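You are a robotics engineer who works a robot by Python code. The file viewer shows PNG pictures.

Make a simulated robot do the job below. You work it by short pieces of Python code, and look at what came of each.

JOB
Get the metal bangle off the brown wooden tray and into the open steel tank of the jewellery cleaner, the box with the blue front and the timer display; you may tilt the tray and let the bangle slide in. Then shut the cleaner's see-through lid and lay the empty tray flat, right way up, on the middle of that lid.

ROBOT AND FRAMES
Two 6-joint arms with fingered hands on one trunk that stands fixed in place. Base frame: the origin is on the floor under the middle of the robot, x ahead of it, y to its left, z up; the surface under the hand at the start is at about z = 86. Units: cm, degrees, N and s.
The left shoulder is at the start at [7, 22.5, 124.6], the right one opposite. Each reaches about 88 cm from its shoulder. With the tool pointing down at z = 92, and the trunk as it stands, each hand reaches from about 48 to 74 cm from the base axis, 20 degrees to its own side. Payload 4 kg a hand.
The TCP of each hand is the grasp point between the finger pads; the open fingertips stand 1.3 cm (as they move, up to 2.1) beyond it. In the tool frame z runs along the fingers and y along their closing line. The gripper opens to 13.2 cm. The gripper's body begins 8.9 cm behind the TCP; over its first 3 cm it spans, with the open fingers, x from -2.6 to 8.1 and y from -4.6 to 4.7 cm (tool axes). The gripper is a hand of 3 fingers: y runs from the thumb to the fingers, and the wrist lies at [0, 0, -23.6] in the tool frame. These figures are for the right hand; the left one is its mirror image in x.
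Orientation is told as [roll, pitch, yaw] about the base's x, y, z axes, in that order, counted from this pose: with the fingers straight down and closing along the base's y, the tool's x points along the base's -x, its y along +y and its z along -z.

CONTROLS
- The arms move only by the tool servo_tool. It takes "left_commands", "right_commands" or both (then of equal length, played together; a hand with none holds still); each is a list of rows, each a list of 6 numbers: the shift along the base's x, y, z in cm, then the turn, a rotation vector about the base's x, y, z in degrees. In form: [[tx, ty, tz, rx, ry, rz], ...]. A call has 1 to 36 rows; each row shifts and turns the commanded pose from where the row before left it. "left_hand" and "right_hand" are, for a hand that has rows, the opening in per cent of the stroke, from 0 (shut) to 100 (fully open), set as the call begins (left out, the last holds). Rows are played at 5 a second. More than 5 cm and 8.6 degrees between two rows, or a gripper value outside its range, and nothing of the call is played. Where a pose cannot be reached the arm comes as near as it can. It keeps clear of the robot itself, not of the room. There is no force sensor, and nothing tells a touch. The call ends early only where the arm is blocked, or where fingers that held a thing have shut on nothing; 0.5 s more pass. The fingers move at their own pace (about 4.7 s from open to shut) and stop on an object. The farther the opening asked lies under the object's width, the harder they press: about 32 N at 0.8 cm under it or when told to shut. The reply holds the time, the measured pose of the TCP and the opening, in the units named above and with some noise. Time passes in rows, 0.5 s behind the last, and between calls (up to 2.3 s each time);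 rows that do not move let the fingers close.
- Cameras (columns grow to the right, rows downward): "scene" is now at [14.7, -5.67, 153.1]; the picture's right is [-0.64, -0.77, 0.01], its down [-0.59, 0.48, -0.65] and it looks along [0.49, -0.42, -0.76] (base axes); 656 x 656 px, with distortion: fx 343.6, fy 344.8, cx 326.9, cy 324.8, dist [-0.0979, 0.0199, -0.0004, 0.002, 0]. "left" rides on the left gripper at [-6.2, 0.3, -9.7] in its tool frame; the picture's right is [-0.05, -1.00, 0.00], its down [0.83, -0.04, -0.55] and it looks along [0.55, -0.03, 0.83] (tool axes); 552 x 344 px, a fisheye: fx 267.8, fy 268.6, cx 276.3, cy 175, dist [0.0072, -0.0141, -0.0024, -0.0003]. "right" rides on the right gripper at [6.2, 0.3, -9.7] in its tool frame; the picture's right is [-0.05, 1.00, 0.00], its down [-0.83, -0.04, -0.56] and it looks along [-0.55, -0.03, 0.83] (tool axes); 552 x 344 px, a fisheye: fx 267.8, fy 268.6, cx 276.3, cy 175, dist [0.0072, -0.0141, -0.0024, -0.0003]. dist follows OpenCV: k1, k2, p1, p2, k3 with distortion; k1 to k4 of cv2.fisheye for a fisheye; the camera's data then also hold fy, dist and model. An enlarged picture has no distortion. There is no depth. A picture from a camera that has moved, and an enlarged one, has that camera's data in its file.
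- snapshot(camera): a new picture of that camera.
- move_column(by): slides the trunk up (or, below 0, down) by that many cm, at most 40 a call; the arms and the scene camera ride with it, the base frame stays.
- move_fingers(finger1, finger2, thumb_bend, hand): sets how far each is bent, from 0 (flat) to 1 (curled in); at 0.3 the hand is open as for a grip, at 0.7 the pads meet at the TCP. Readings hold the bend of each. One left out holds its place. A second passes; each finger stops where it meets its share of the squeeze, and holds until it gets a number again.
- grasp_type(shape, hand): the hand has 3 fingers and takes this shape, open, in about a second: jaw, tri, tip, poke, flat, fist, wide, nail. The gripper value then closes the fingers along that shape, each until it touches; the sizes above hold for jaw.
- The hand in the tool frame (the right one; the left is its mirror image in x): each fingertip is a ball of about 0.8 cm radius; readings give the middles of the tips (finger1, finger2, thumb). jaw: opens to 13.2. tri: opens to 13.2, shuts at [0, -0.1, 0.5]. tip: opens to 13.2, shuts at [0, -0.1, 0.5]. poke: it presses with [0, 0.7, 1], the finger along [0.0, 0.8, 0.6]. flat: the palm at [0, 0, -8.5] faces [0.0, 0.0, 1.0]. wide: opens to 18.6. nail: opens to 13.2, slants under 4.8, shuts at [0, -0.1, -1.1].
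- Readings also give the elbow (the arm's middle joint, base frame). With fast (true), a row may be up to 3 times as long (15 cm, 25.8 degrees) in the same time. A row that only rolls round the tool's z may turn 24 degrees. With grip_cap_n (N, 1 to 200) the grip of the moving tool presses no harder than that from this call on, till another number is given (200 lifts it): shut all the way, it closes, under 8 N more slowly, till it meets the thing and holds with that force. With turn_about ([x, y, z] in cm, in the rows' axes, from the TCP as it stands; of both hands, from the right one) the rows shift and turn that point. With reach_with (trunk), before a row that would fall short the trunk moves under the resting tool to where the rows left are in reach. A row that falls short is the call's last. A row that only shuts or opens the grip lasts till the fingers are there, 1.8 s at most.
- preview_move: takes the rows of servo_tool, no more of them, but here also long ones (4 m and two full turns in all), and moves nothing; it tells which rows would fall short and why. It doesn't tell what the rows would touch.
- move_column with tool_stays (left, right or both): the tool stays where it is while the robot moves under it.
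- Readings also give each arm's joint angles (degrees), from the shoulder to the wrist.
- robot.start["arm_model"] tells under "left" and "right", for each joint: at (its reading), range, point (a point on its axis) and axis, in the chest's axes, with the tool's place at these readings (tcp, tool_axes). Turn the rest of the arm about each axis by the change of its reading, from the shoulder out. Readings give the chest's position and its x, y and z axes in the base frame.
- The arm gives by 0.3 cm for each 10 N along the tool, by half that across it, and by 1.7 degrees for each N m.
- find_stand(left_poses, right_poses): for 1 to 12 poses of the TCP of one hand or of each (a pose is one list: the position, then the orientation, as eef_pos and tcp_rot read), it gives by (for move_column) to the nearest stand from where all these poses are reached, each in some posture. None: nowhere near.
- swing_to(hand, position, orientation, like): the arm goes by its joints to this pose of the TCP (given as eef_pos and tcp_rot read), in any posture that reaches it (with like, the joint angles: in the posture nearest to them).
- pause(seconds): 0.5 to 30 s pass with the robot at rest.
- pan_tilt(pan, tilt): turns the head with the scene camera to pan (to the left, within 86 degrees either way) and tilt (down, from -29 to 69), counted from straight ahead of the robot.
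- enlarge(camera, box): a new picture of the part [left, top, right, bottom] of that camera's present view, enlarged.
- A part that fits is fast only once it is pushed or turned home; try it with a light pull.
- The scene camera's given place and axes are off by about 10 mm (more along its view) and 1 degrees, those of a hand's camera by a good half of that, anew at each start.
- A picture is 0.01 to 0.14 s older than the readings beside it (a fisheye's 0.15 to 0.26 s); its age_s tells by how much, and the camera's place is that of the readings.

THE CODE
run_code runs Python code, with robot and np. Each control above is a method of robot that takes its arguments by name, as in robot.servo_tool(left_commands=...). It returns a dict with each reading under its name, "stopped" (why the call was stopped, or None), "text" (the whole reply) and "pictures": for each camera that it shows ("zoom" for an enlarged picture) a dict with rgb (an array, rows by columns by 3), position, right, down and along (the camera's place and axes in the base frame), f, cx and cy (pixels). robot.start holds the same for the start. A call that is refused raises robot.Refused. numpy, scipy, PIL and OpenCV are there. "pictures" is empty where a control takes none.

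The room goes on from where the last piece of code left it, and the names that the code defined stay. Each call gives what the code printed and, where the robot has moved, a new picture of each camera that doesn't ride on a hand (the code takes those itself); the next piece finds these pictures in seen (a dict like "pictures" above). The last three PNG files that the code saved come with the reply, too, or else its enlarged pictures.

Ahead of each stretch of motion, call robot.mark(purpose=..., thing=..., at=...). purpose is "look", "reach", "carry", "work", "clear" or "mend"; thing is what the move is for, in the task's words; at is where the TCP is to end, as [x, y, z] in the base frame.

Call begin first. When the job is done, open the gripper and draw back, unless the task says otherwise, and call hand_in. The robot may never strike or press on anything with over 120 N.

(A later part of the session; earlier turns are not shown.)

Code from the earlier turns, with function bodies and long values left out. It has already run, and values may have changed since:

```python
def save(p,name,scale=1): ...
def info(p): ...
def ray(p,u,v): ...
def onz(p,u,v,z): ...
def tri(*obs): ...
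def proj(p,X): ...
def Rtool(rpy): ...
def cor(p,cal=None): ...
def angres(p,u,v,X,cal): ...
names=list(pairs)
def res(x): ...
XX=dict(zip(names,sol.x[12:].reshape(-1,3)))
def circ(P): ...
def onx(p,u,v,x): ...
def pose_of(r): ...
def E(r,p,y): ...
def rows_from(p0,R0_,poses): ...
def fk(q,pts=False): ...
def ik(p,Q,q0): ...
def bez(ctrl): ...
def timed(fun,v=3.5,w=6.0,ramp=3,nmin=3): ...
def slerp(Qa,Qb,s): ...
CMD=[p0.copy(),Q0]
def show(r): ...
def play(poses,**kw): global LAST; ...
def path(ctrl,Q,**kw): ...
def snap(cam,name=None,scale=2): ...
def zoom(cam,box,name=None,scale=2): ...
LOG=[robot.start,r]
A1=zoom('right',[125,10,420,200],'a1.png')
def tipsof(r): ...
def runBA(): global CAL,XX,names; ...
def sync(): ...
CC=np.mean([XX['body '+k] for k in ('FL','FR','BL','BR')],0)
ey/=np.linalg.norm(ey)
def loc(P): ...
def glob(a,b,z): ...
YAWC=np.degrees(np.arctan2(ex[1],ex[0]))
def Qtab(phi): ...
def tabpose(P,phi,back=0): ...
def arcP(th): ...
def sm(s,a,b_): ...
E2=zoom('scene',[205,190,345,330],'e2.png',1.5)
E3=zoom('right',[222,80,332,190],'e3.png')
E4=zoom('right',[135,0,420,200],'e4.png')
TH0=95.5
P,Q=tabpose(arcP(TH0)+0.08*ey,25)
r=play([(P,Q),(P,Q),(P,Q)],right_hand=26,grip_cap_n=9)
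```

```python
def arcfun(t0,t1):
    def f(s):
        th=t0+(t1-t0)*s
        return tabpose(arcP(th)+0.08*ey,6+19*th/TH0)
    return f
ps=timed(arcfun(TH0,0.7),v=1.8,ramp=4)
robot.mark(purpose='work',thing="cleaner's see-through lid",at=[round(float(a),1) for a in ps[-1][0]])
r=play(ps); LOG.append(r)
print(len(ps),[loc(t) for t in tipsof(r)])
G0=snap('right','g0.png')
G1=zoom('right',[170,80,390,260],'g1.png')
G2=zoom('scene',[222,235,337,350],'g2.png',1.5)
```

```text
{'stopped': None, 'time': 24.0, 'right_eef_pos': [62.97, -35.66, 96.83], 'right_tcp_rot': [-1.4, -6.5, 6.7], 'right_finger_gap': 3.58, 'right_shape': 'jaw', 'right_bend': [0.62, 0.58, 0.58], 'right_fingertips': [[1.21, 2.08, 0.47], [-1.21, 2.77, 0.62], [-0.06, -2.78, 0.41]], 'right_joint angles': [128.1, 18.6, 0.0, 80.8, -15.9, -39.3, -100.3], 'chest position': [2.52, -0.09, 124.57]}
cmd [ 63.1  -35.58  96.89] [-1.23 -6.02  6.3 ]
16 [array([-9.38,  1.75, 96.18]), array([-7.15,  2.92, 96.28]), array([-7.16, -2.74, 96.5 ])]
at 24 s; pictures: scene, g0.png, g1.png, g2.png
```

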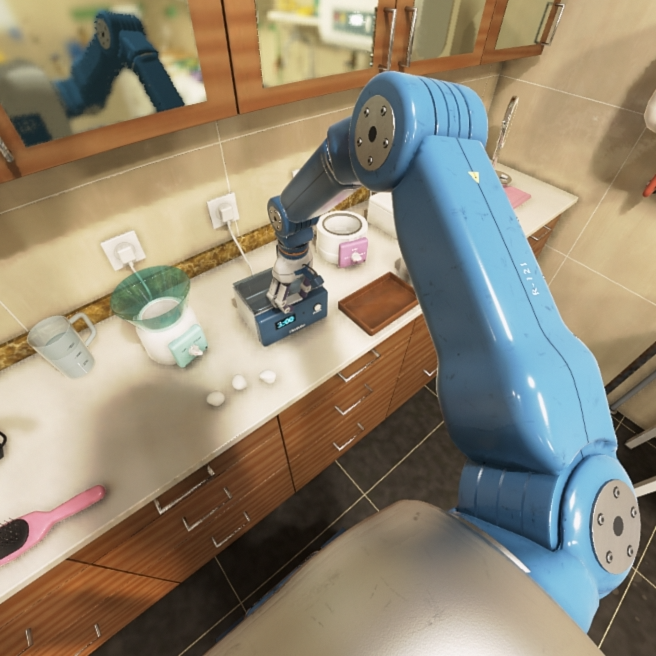

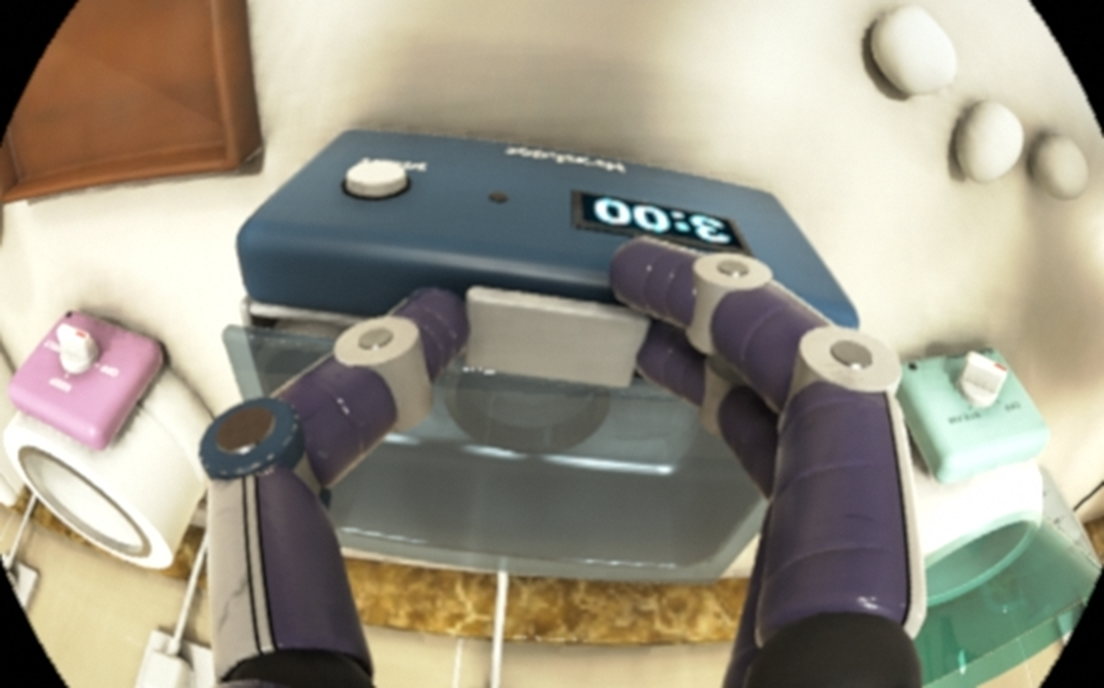

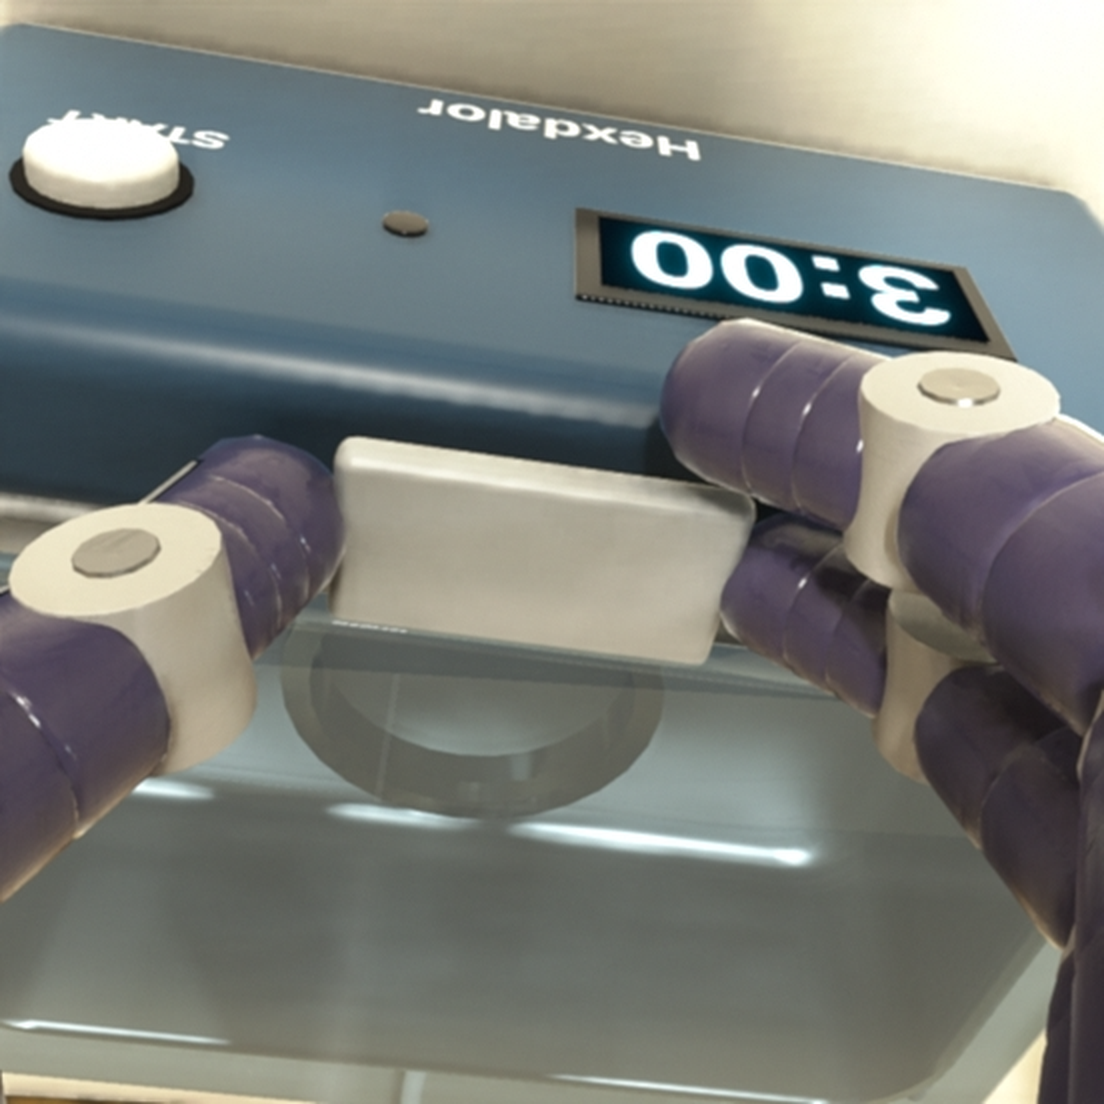

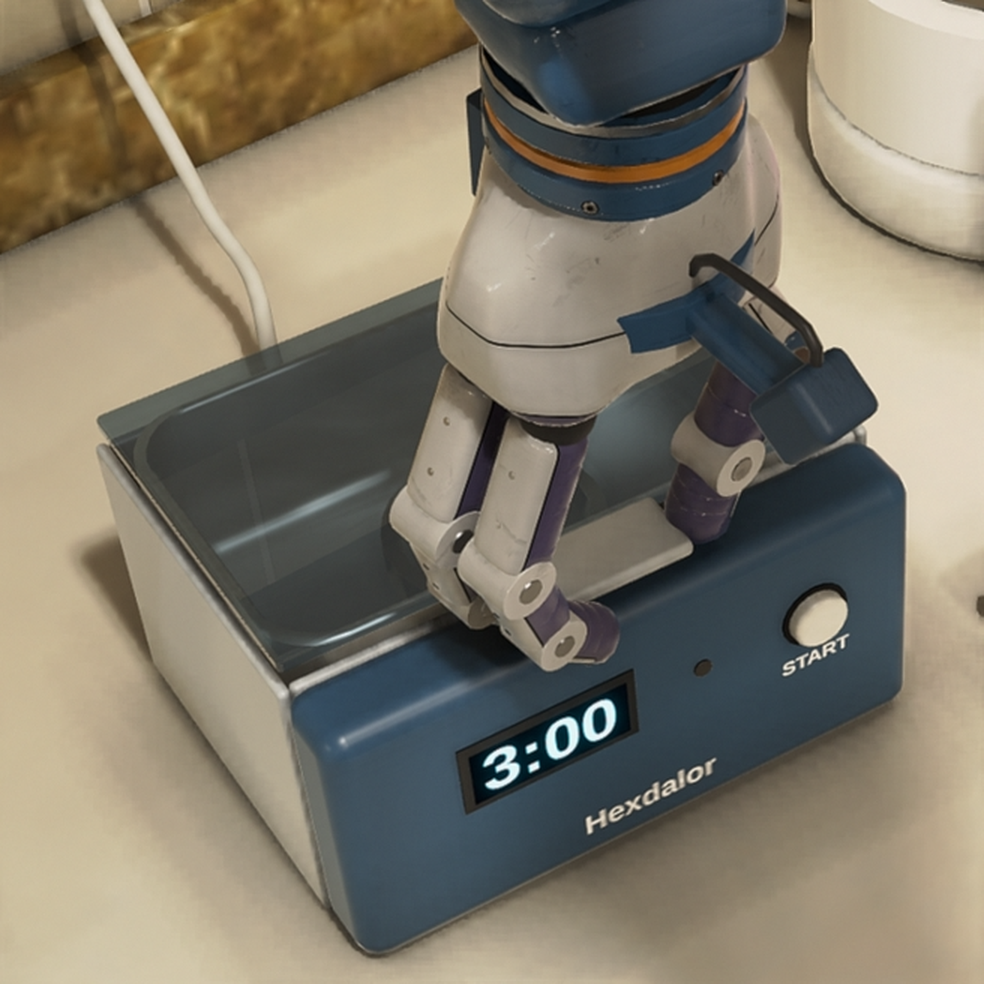

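```python
G3=zoom('scene',[225,270,285,330],'g3.png',1.5)
G4=zoom('right',[95,115,187,207],'g4.png')
def ony(p,u,v,b):
    o,d=ray(cor(p),u,v); t=(b-(o-CC)@ey)/(d@ey); return loc(o+t*d)
print(ony(G2,97/1.5,418/1.5,9.25),ony(G2,283/1.5,667/1.5,9.25),ony(G2,97/1.5,448/1.5,9.25),ony(G2,288/1.5,685/1.5,9.25))
print(tri((cor(G2),692/1.5,546/1.5),(cor(G1),338/2,458/2)),tri((cor(G2),652/1.5,498/1.5),(cor(G1),331/2,618/2)))
```

```text
[ 5.58  9.25 96.44] [-6.31  9.25 96.65] [ 6.47  9.25 94.61] [-6.39  9.25 96.03]
(array([ 62.57, -37.74,  96.35]), [0.08, 0.08]) (array([ 64.42, -37.8 ,  96.77]), [0.07, 0.07])
at 24 s; pictures: g3.png, g4.png
```

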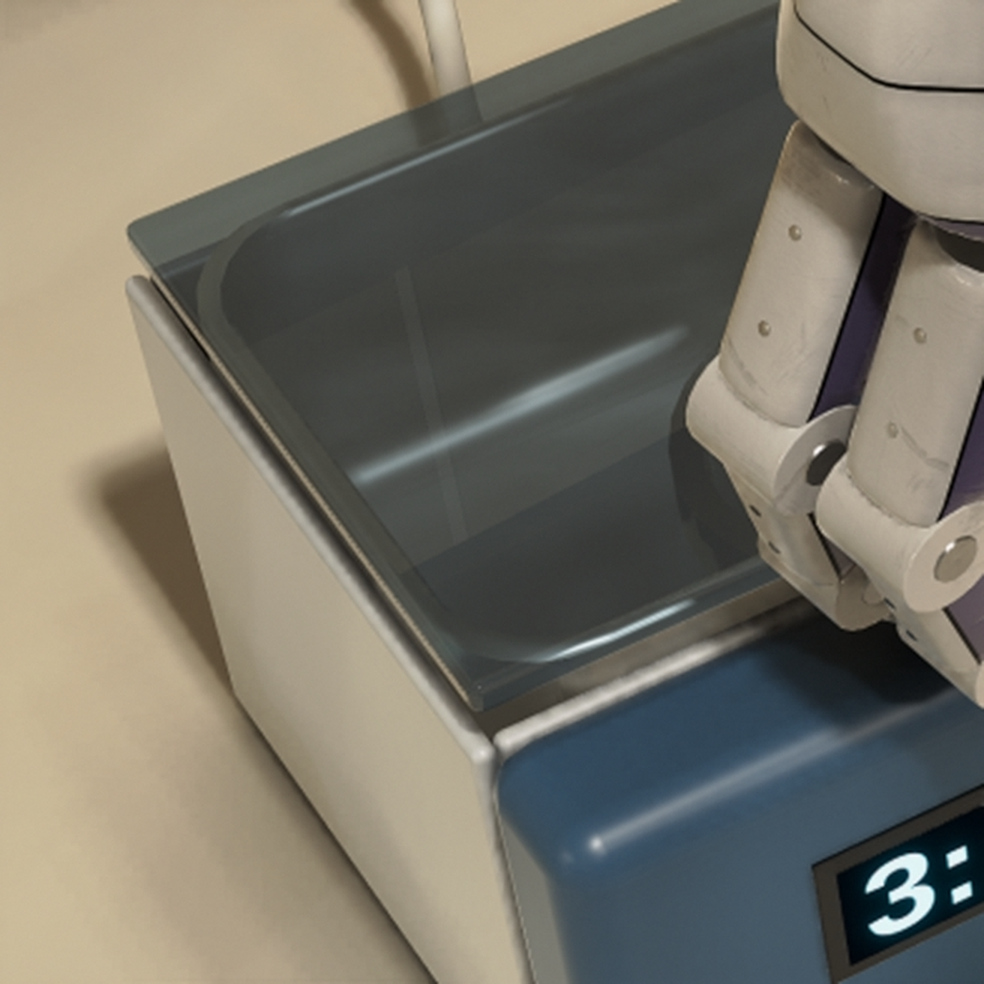

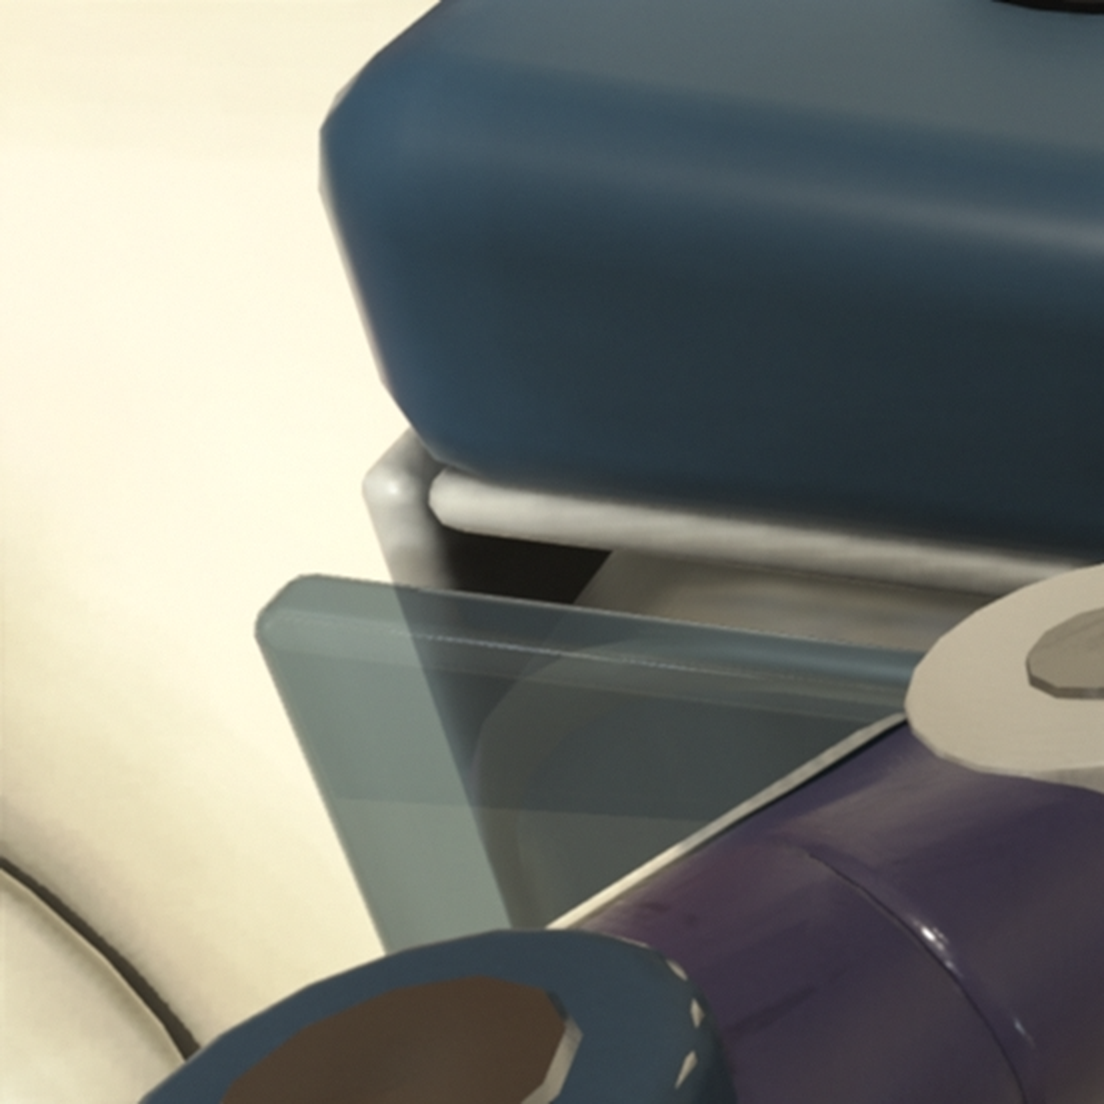

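```python
a=cor(A1)
near=[onz(a,u/2,v/2,88.0) for u,v in [(150,353),(980,306)]]; far=[onz(a,u/2,v/2,88.3) for u,v in [(280,862),(830,845)]]
rt=[onz(a,u/2,v/2,88.3) for u,v in [(85,410),(195,730)]]; lf=[onz(a,u/2,v/2,88.3) for u,v in [(1045,360),(972,650)]]
print(near,far,rt,lf)
TC=np.array([(np.mean(near,0)[0]+np.mean(far,0)[0])/2,(np.mean(rt,0)[1]+np.mean(lf,0)[1])/2]); print(TC)
Qt=E(0,0,-90.3)
robot.mark(purpose='clear',thing="cleaner's see-through lid",at=[round(float(a),1) for a in CMD[0]])
r=play([(CMD[0],CMD[1])],right_hand=42)
CMD[0]=(CMD[0]+pose_of(r)[0]+pose_of(LOG[-1])[0])/3
b=bez([CMD[0],CMD[0]+[0,0,9],[60,-44,107],[TC[0],TC[1],106],[TC[0],TC[1],95]]);Qa=CMD[1]
ps=timed(lambda s:(b(s),slerp(Qa,Qt,sm(s,0.05,0.95))),v=3.5,w=8)
for p,Q in ps: print(p,Q.as_euler('xyz',degrees=True))
pv=robot.preview_move(right_commands=rows_from(CMD[0],CMD[1],ps+[(np.r_[TC,87.6],Qt),(np.r_[TC,102],Qt),(glob(0,0,104),E(0,0,-95.3)),(glob(0,0,98.2),E(0,0,-95.3))]))['text']; print(pv)
robot.mark(purpose='reach',thing='brown wooden tray',at=[round(float(TC[0]),1),round(float(TC[1]),1),87.6])
r=play(ps,right_hand=100); LOG.append(r)
H0=snap('right','h0.png')
H1=zoom('scene',[222,235,337,350],'h1.png',1.5)
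```

```text
[array([ 49.41, -66.83,  88.  ]), array([ 49.5 , -50.02,  88.  ])] [array([ 62.26, -67.48,  88.3 ]), array([ 62.43, -51.29,  88.3 ])] [array([ 50.34, -68.42,  88.3 ]), array([ 57.83, -68.57,  88.3 ])] [array([ 50.48, -48.61,  88.3 ]), array([ 56.62, -48.6 ,  88.3 ])]
[ 55.9  -58.55]
{'stopped': None, 'time': 25.2, 'right_eef_pos': [63.05, -35.53, 96.86], 'right_tcp_rot': [-1.4, -6.5, 6.7], 'right_finger_gap': 5.53, 'right_shape': 'jaw', 'right_bend': [0.54, 0.53, 0.53], 'right_fingertips': [[1.2, 3.49, 0.62], [-1.19, 3.6, 0.59], [-0.06, -3.7, 0.31]], 'right_joint angles': [128.1, 18.6, 0.0, 80.6, -15.8, -39.4, -100.4], 'chest position': [2.52, -0.07, 124.57]}
cmd [ 63.1  -35.58  96.89] [-1.23 -6.02  6.3 ]
[ 63.04 -35.6   97.41] [-1.23 -6.02  6.3 ]
[ 62.96 -35.81  99.06] [-1.22 -6.01  6.2 ]
[ 62.6  -36.87 101.55] [-0.98 -5.86  2.14]
[ 62.07 -38.44 103.15] [-0.55 -5.52 -5.48]
[ 61.57 -39.96 104.03] [ -0.16  -5.13 -13.1 ]
[ 61.07 -41.49 104.57] [  0.16  -4.69 -20.71]
[ 60.58 -43.03 104.9 ] [  0.43  -4.22 -28.31]
[ 60.08 -44.61 105.06] [  0.63  -3.71 -35.91]
[ 59.57 -46.22 105.07] [  0.76  -3.18 -43.5 ]
[ 59.06 -47.88 104.93] [  0.82  -2.64 -51.08]
[ 58.54 -49.58 104.63] [  0.8   -2.1  -58.66]
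[ 58.01 -51.35 104.12] [  0.72  -1.56 -66.24]
[ 57.45 -53.21 103.33] [  0.56  -1.04 -73.82]
[ 56.87 -55.2  102.05] [  0.34  -0.54 -81.4 ]
[ 56.26 -57.28  99.74] [  0.09  -0.12 -88.21]
[ 55.97 -58.31  97.2 ] [  0.    -0.   -90.29]
[ 55.9  -58.54  95.55] [  0.    0.  -90.3]
[ 55.9  -58.55  95.  ] [  0.    0.  -90.3]
right hand would fall short: row 21, 22 (row 21: the arm is stretched; short by 2.1 cm and 0.0 degrees; no clear posture reaches the last pose from here; it does with the tool turned by [-1.0, -15.0, 0.0] degrees about the base axes; with reach_with the robot looks for a place from which the rows are in reach)
right fingertips at the last pose, as now bent (base frame): [[74.4, -35.5, 97.6], [74.2, -37.9, 97.6], [67.1, -36.1, 97.9]]
{'stopped': None, 'time': 29.2, 'right_eef_pos': [55.81, -58.69, 95.04], 'right_tcp_rot': [-0.5, -0.1, -90.0], 'right_finger_gap': 13.11, 'right_shape': 'jaw', 'right_bend': [0.3, 0.3, 0.3], 'right_fingertips': [[1.14, 7.37, 0.51], [-1.23, 7.36, 0.63], [-0.05, -7.55, 0.36]], 'right_joint angles': [119.8, 43.3, 0.0, 55.7, -23.2, -58.6, -26.8], 'chest position': [2.5, -0.09, 124.57]}
cmd [ 55.9  -58.55  95.  ] [  0.    0.  -90.3]
at 29 s; pictures: scene, h0.png, h1.png
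```

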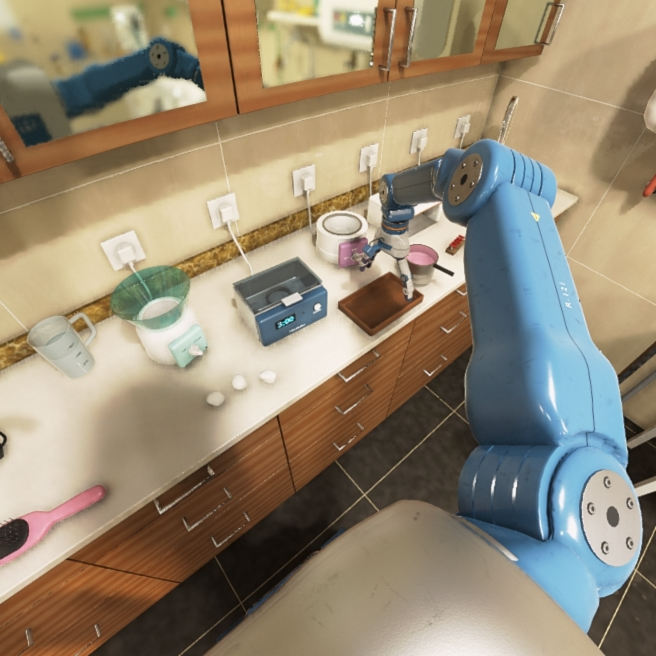

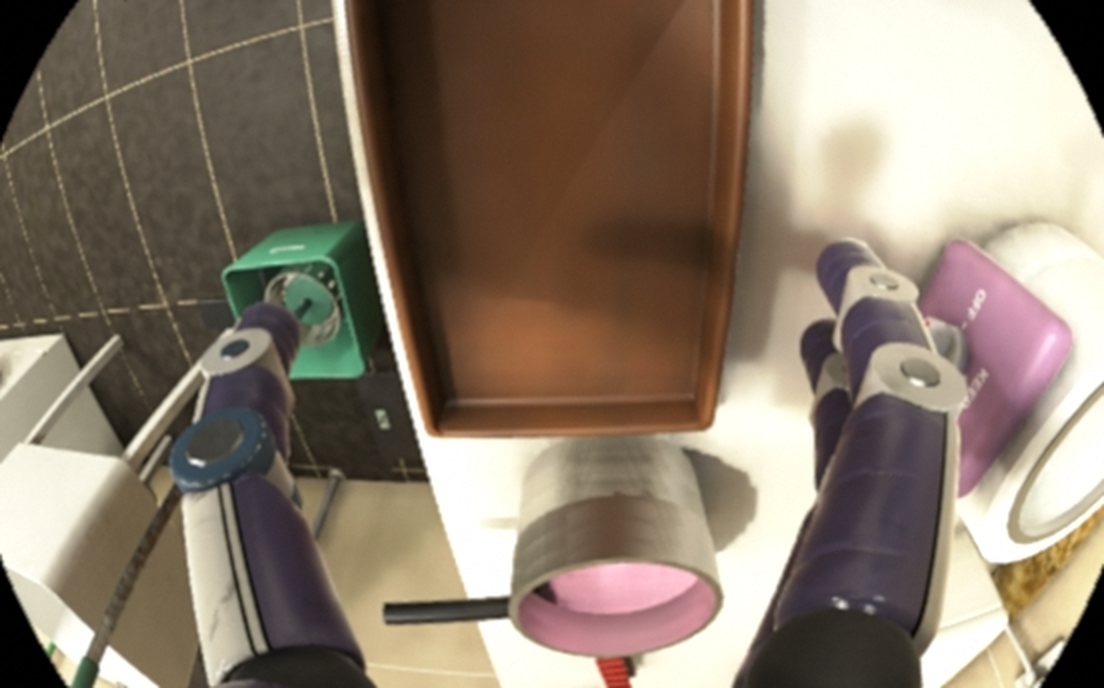

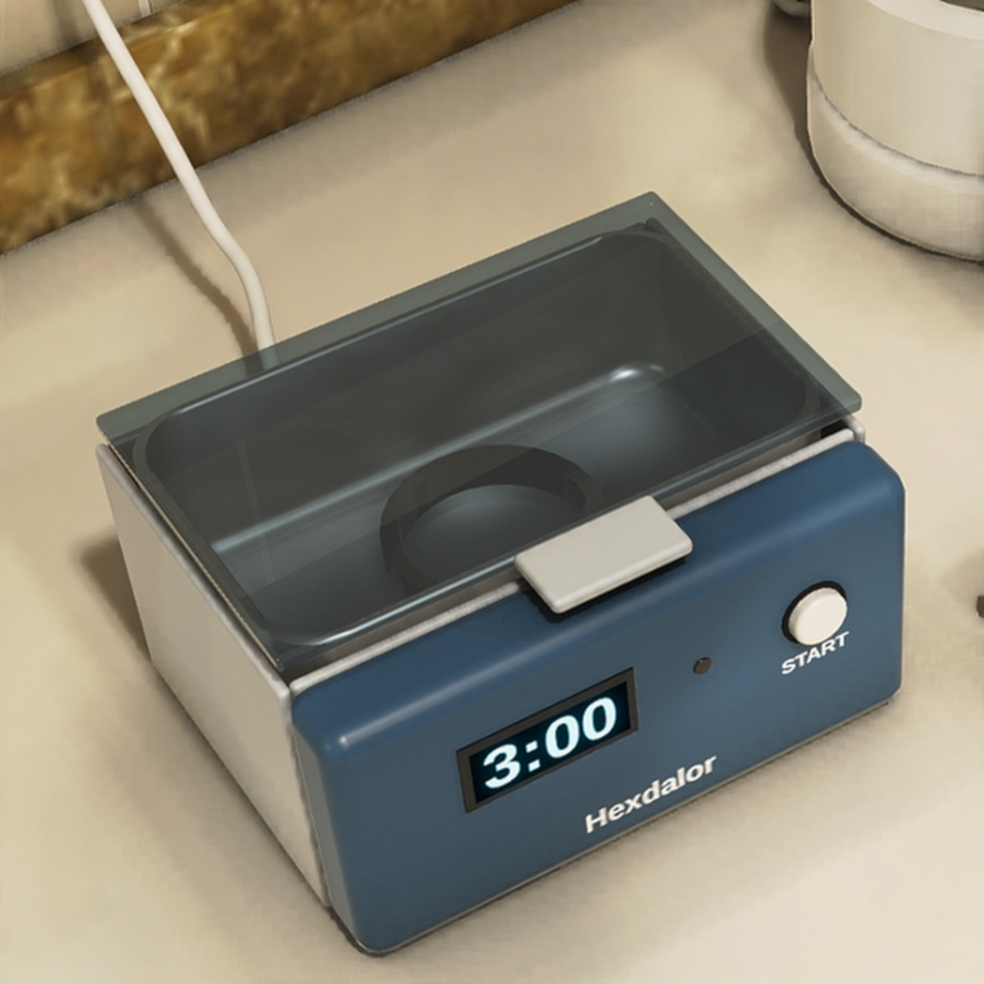

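```python
def Qtray(phi,yaw): return E(0,-phi,yaw)*E(0,0,-90)
def carry(p0,Qa,phi,dx=0,zend=98.4):
    T=glob(dx,0,zend);Qb=Qtray(phi,YAWC)
    b=bez([p0,p0+[0,0,14],p0+[0,0,17],[T[0],T[1],107],[T[0],T[1],103],T])
    return timed(lambda s:(b(s),slerp(Qa,Qb,sm(s,0.2,0.85))),v=3)
for phi in (2,2.5,3,3.5,4,5):
    g=(np.r_[TC,87.9],Qtray(phi,-0.3))
    ps=[g]+carry(*g,phi)
    print(phi,len(ps),robot.preview_move(right_commands=rows_from(CMD[0],CMD[1],ps))['text'][:230])
for p,Q in ps: print(p)
lidc=[onz(cor(H1),u/1.5,v/1.5,96.55) for u,v in [(97,416),(653,191),(861,398),(282,659)]]
print([loc(p) for p in lidc],loc(np.mean(lidc,0)))
print([onz(cor(H0),u/2,v/2,88.2) for u,v in [(346,2),(380,262),(425,432),(753,2),(738,262),(713,428)]])
```

```text
2 18 every row is in reach
right fingertips at the last pose, as now bent (base frame): [[78.3, -35.9, 98.2], [78.1, -38.3, 98.1], [63.3, -35.7, 97.8]]
2.5 18 every row is in reach
right fingertips at the last pose, as now bent (base frame): [[78.3, -35.9, 98.2], [78.1, -38.3, 98.1], [63.3, -35.7, 97.7]]
3 18 every row is in reach
right fingertips at the last pose, as now bent (base frame): [[78.3, -35.9, 98.3], [78.1, -38.3, 98.2], [63.3, -35.7, 97.7]]
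3.5 18 every row is in reach
right fingertips at the last pose, as now bent (base frame): [[78.3, -35.9, 98.4], [78.1, -38.3, 98.3], [63.3, -35.7, 97.6]]
4 18 every row is in reach
right fingertips at the last pose, as now bent (base frame): [[78.3, -35.9, 98.4], [78.1, -38.3, 98.3], [63.4, -35.7, 97.5]]
5 18 every row is in reach
right fingertips at the last pose, as now bent (base frame): [[78.3, -35.9, 98.5], [78.1, -38.3, 98.5], [63.4, -35.7, 97.4]]
[ 55.9  -58.55  87.9 ]
[ 55.9  -58.55  88.39]
[ 55.9  -58.55  89.85]
[ 55.94 -58.49  92.28]
[ 56.14 -58.19  95.17]
[ 56.67 -57.39  97.92]
[ 57.66 -55.93 100.22]
[ 58.99 -53.94 101.88]
[ 60.48 -51.7  103.  ]
[ 62.06 -49.36 103.71]
[ 63.66 -46.96 104.12]
[ 65.29 -44.53 104.25]
[ 66.91 -42.11 104.11]
[ 68.5  -39.73 103.57]
[ 69.96 -37.56 102.33]
[ 70.68 -36.47 100.33]
[ 70.77 -36.34  98.89]
[ 70.77 -36.34  98.4 ]
[array([ 5.55,  9.24, 96.55]), array([ 5.63, -9.21, 96.55]), array([-5.85, -9.25, 96.55]), array([-5.93,  9.11, 96.55])] [-0.15 -0.03 96.55]
[array([ 49.45, -50.44,  88.2 ]), array([ 49.15, -59.77,  88.2 ]), array([ 49.31, -68.07,  88.2 ]), array([ 62.19, -51.18,  88.2 ]), array([ 62.19, -60.34,  88.2 ]), array([ 62.17, -68.34,  88.2 ])]
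at 29 s; pictures: scene
```

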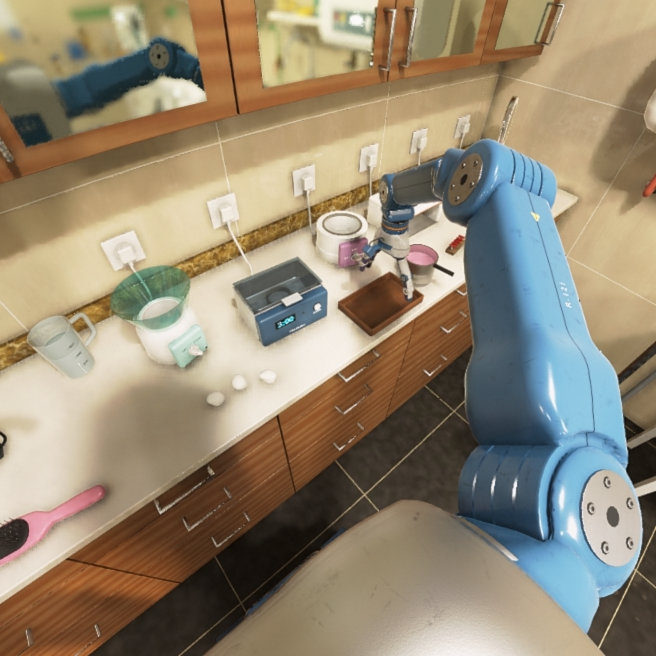

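```python
GP=np.array([55.85,-58.55,87.8]);GQ=Qtray(3,-0.3)
robot.mark(purpose='reach',thing='brown wooden tray',at=[55.85,-58.55,87.8])
r=robot.grasp_type(shape='wide',hand='right'); show(r)
pa,Qa=pose_of(r);pb,Qb=pose_of(LAST);LAST=r
CMD[0]=(pa+pb)/2;CMD[1]=slerp(Qa,Qb,.5)
r=play(path([GP],GQ,v=2.2,ramp=2.5),right_hand=82); LOG.append(r)
print(tipsof(r))
I0=snap('right','i0.png')
I1=zoom('scene',[325,235,435,345],'i1.png',1.5)
```

```text
{'stopped': None, 'time': 30.1, 'right_eef_pos': [55.85, -58.65, 95.09], 'right_tcp_rot': [-0.5, -0.1, -90.0], 'right_finger_gap': 18.54, 'right_shape': 'wide', 'right_bend': [0.02, 0.02, 0.0], 'right_fingertips': [[1.25, 10.27, -1.19], [-1.16, 10.21, -1.19], [-0.03, -10.27, -1.5]], 'right_joint angles': [119.9, 43.3, 0.0, 55.8, -23.3, -58.6, -26.8], 'chest position': [2.52, -0.07, 124.57]}
{'stopped': None, 'time': 31.7, 'right_eef_pos': [55.92, -58.44, 87.65], 'right_tcp_rot': [2.8, 0.0, -90.4], 'right_finger_gap': 15.17, 'right_shape': 'wide', 'right_bend': [0.21, 0.21, 0.19], 'right_fingertips': [[1.19, 8.39, -0.15], [-1.21, 8.45, -0.12], [0.08, -8.51, -0.25]], 'right_joint angles': [110.8, 43.2, 0.0, 56.1, -15.7, -47.4, -30.9], 'chest position': [2.52, -0.07, 124.57]}
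cmd [ 55.85 -58.55  87.8 ] [  3.    0.  -90.3]
[[ 64.3  -57.31  88.21]
 [ 64.35 -59.71  88.18]
 [ 47.41 -58.3   87.48]]
at 32 s; pictures: scene, i0.png, i1.png
```

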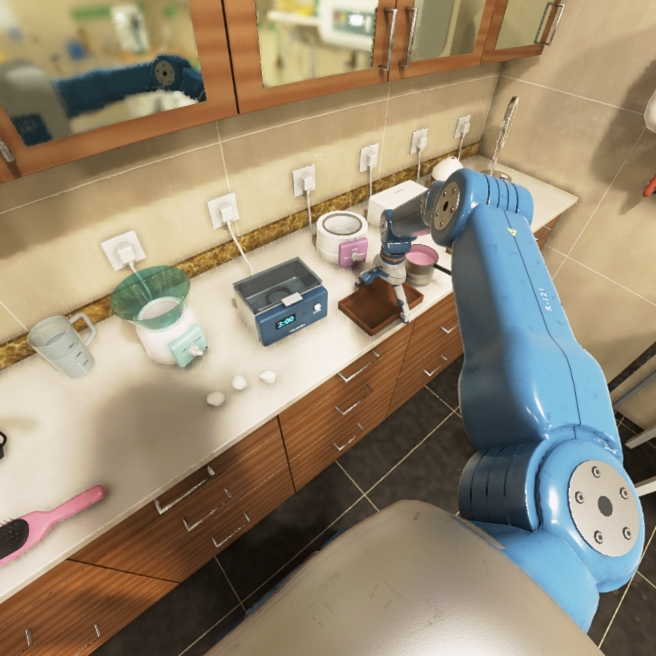

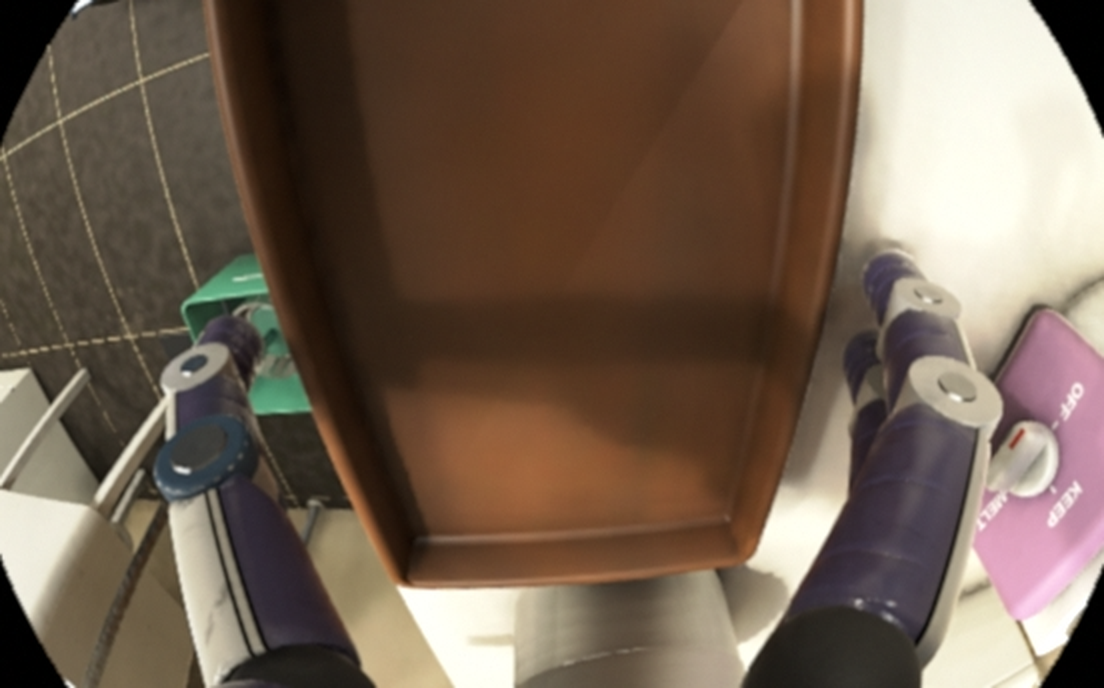

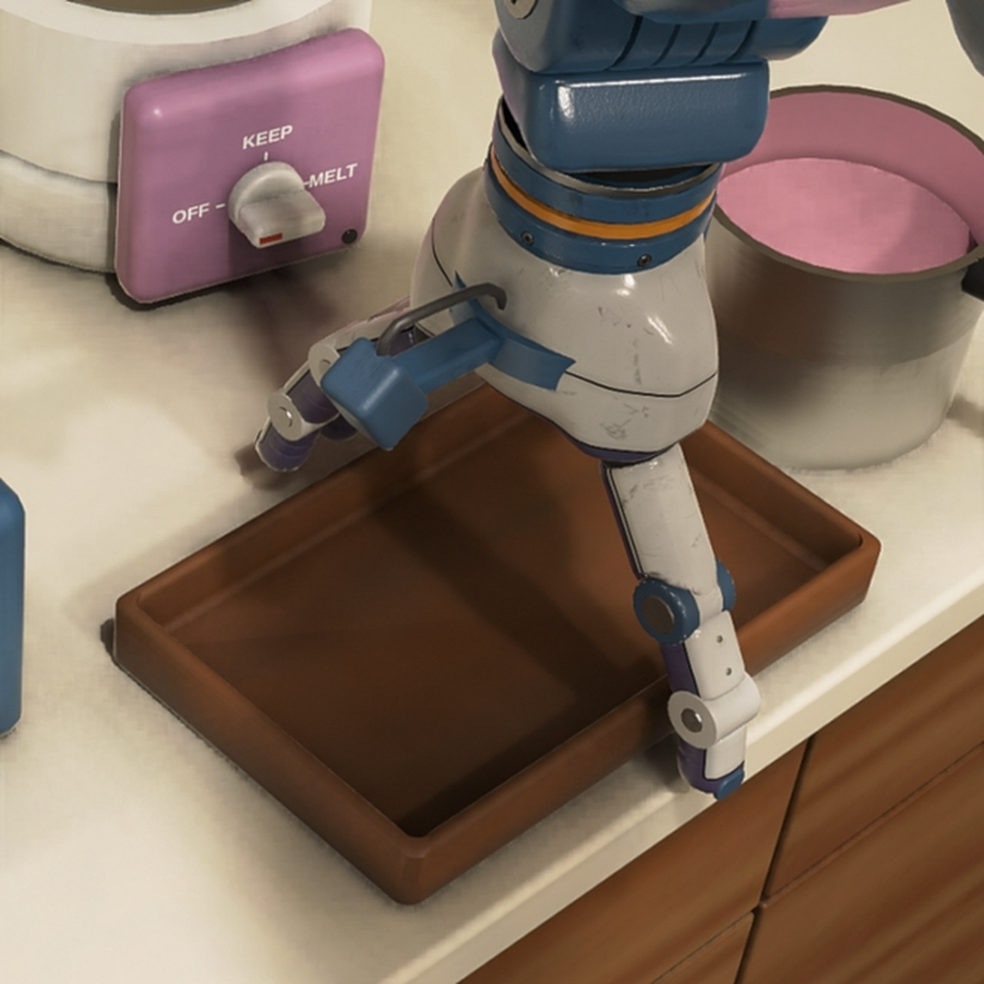

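```python
CMD[0]=CMD[0]+np.array([0.03,0.05,-0.12])
r=play([(GP,GQ)]*5,right_hand=60,grip_cap_n=20); LOG.append(r)
print(tipsof(r))
J0=snap('right','j0.png')
J1=zoom('scene',[325,235,435,345],'j1.png',1.5)
```

```text
{'stopped': None, 'time': 33.2, 'right_eef_pos': [55.83, -58.51, 88.04], 'right_tcp_rot': [2.8, 0.0, -90.3], 'right_finger_gap': 12.47, 'right_shape': 'wide', 'right_bend': [0.33, 0.33, 0.31], 'right_fingertips': [[1.16, 6.82, 0.53], [-1.2, 6.84, 0.49], [0.01, -7.37, 0.41]], 'right_joint angles': [111.2, 43.4, 0.0, 56.0, -16.1, -47.9, -30.7], 'chest position': [2.52, -0.05, 124.58]}
cmd [ 55.85 -58.55  87.8 ] [  3.    0.  -90.3]
[[ 62.67 -57.39  87.84]
 [ 62.68 -59.75  87.88]
 [ 48.49 -58.46  87.27]]
at 33 s; pictures: scene, j0.png, j1.png
```

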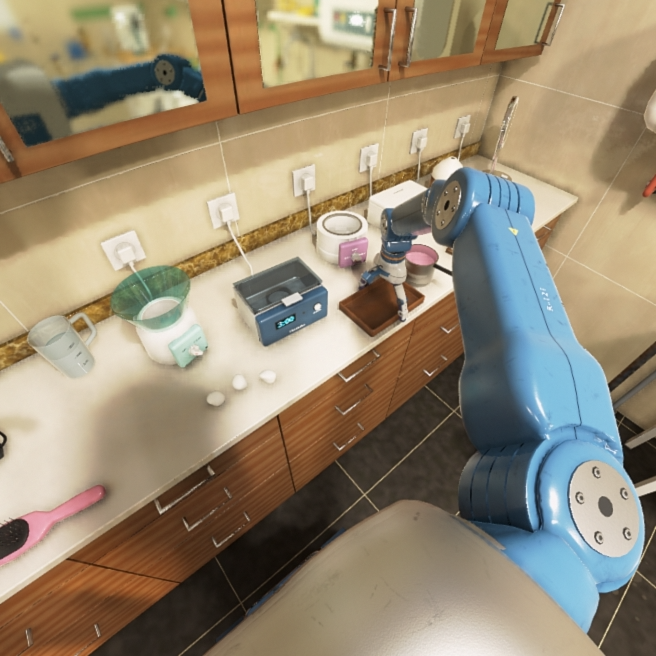

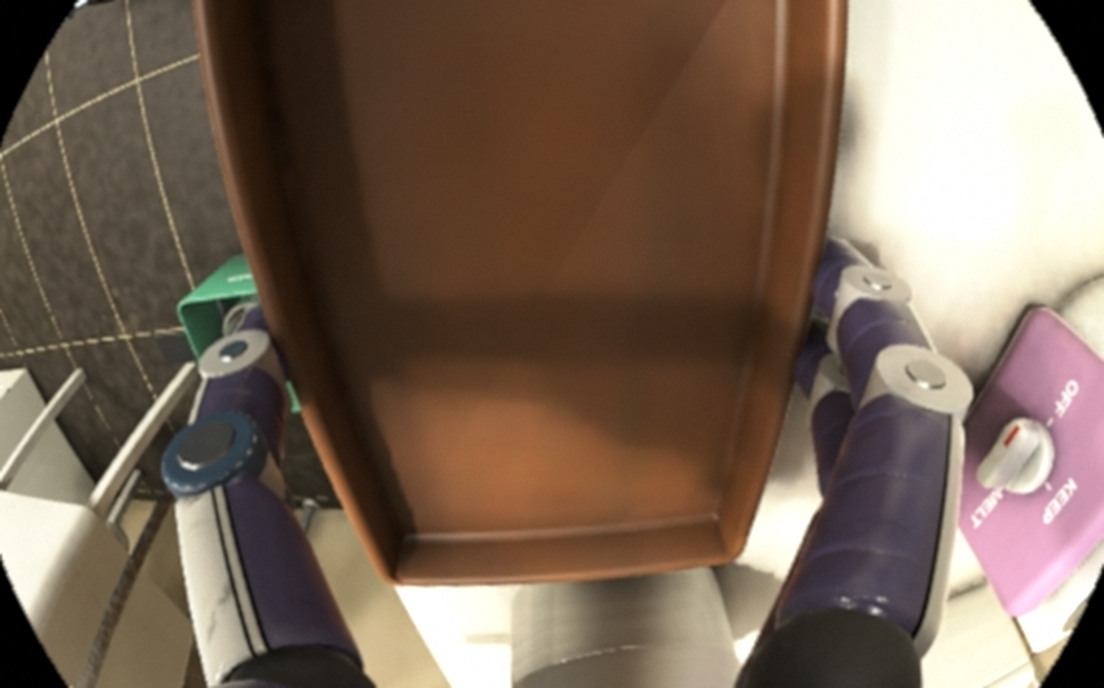

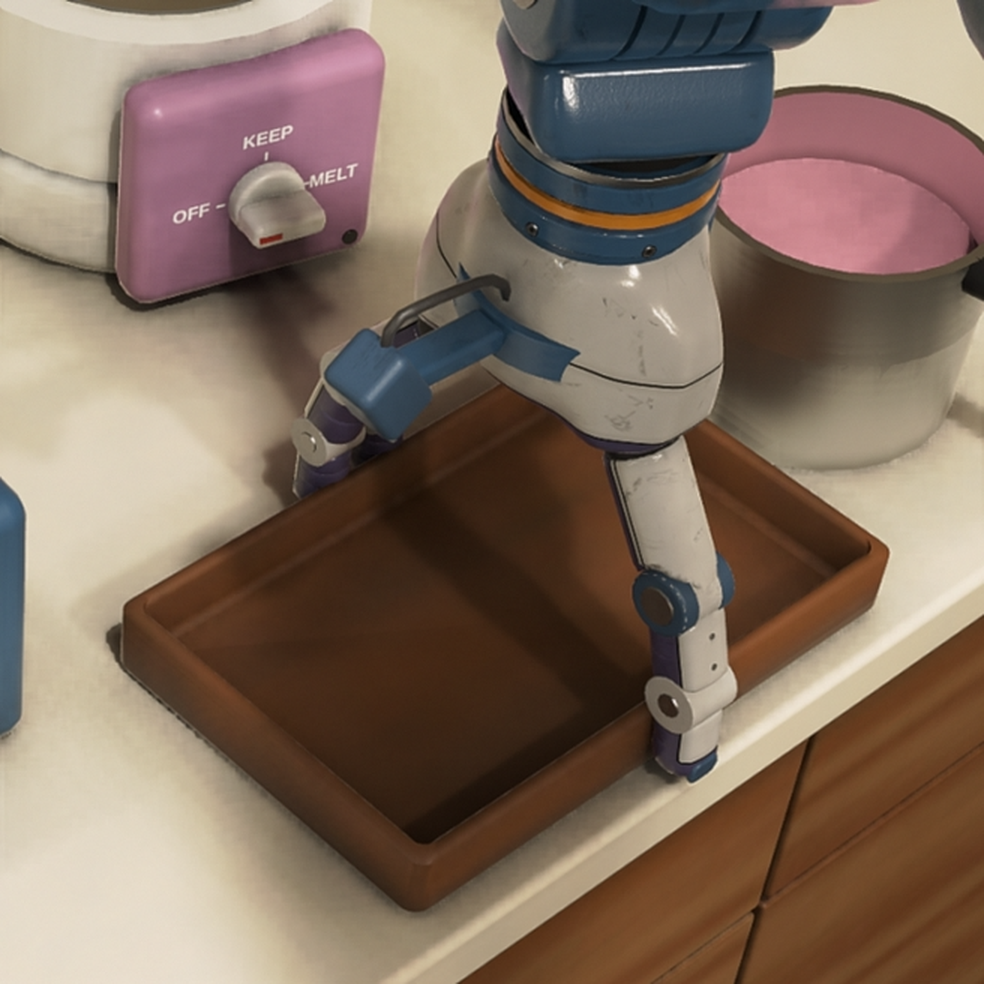

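```python
CMD[0]=np.array([55.85,-58.53,87.85])
T=glob(0.2,0,100.6);Qb=Qtray(3,YAWC);p0_=CMD[0].copy();Qa=CMD[1]
b=bez([p0_,p0_+[0,0,15],p0_+[0,0,19],[T[0]-1,T[1]-1,107],[T[0],T[1],103],T])
ps=timed(lambda s:(b(s),slerp(Qa,Qb,sm(s,0.2,0.85))),v=2.8,ramp=4)
for p,Q in ps: print(p)
pv=robot.preview_move(right_commands=rows_from(CMD[0],CMD[1],ps))['text'];print(pv)
assert pv.startswith('every row')
robot.mark(purpose='carry',thing='brown wooden tray',at=[round(float(T[0]),1),round(float(T[1]),1),98.5])
r=play(ps); LOG.append(r)
K0=snap('right','k0.png')
K1=zoom('scene',[222,235,337,350],'k1.png',1.5)
```

```text
[ 55.85 -58.53  88.19]
[ 55.85 -58.53  89.2 ]
[ 55.86 -58.51  90.89]
[ 55.92 -58.43  93.25]
[ 56.11 -58.14  95.92]
[ 56.55 -57.48  98.5 ]
[ 57.35 -56.28 100.76]
[ 58.5  -54.57 102.5 ]
[ 59.85 -52.56 103.67]
[ 61.3  -50.41 104.41]
[ 62.8  -48.2  104.83]
[ 64.31 -45.97 104.99]
[ 65.83 -43.74 104.92]
[ 67.34 -41.53 104.61]
[ 68.83 -39.37 103.99]
[ 70.07 -37.6  103.04]
[ 70.77 -36.62 101.89]
[ 70.96 -36.37 100.94]
[ 70.97 -36.36 100.6 ]
every row is in reach
right fingertips at the last pose, as now bent (base frame): [[77.9, -35.8, 100.6], [77.7, -38.2, 100.6], [63.7, -35.7, 99.8]]
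{'stopped': None, 'time': 37.6, 'right_eef_pos': [71.21, -36.36, 100.73], 'right_tcp_rot': [2.5, -0.2, -95.5], 'right_finger_gap': 12.43, 'right_shape': 'wide', 'right_bend': [0.33, 0.33, 0.31], 'right_fingertips': [[1.23, 6.92, 0.5], [-1.15, 6.95, 0.55], [0.01, -7.37, 0.41]], 'right_joint angles': [111.1, 13.6, 0.0, 39.5, -4.8, -67.5, -5.6], 'chest position': [2.36, -0.08, 124.59]}
cmd [ 70.97 -36.36 100.6 ] [  3.     0.   -95.26]
at 38 s; pictures: scene, k0.png, k1.png
```

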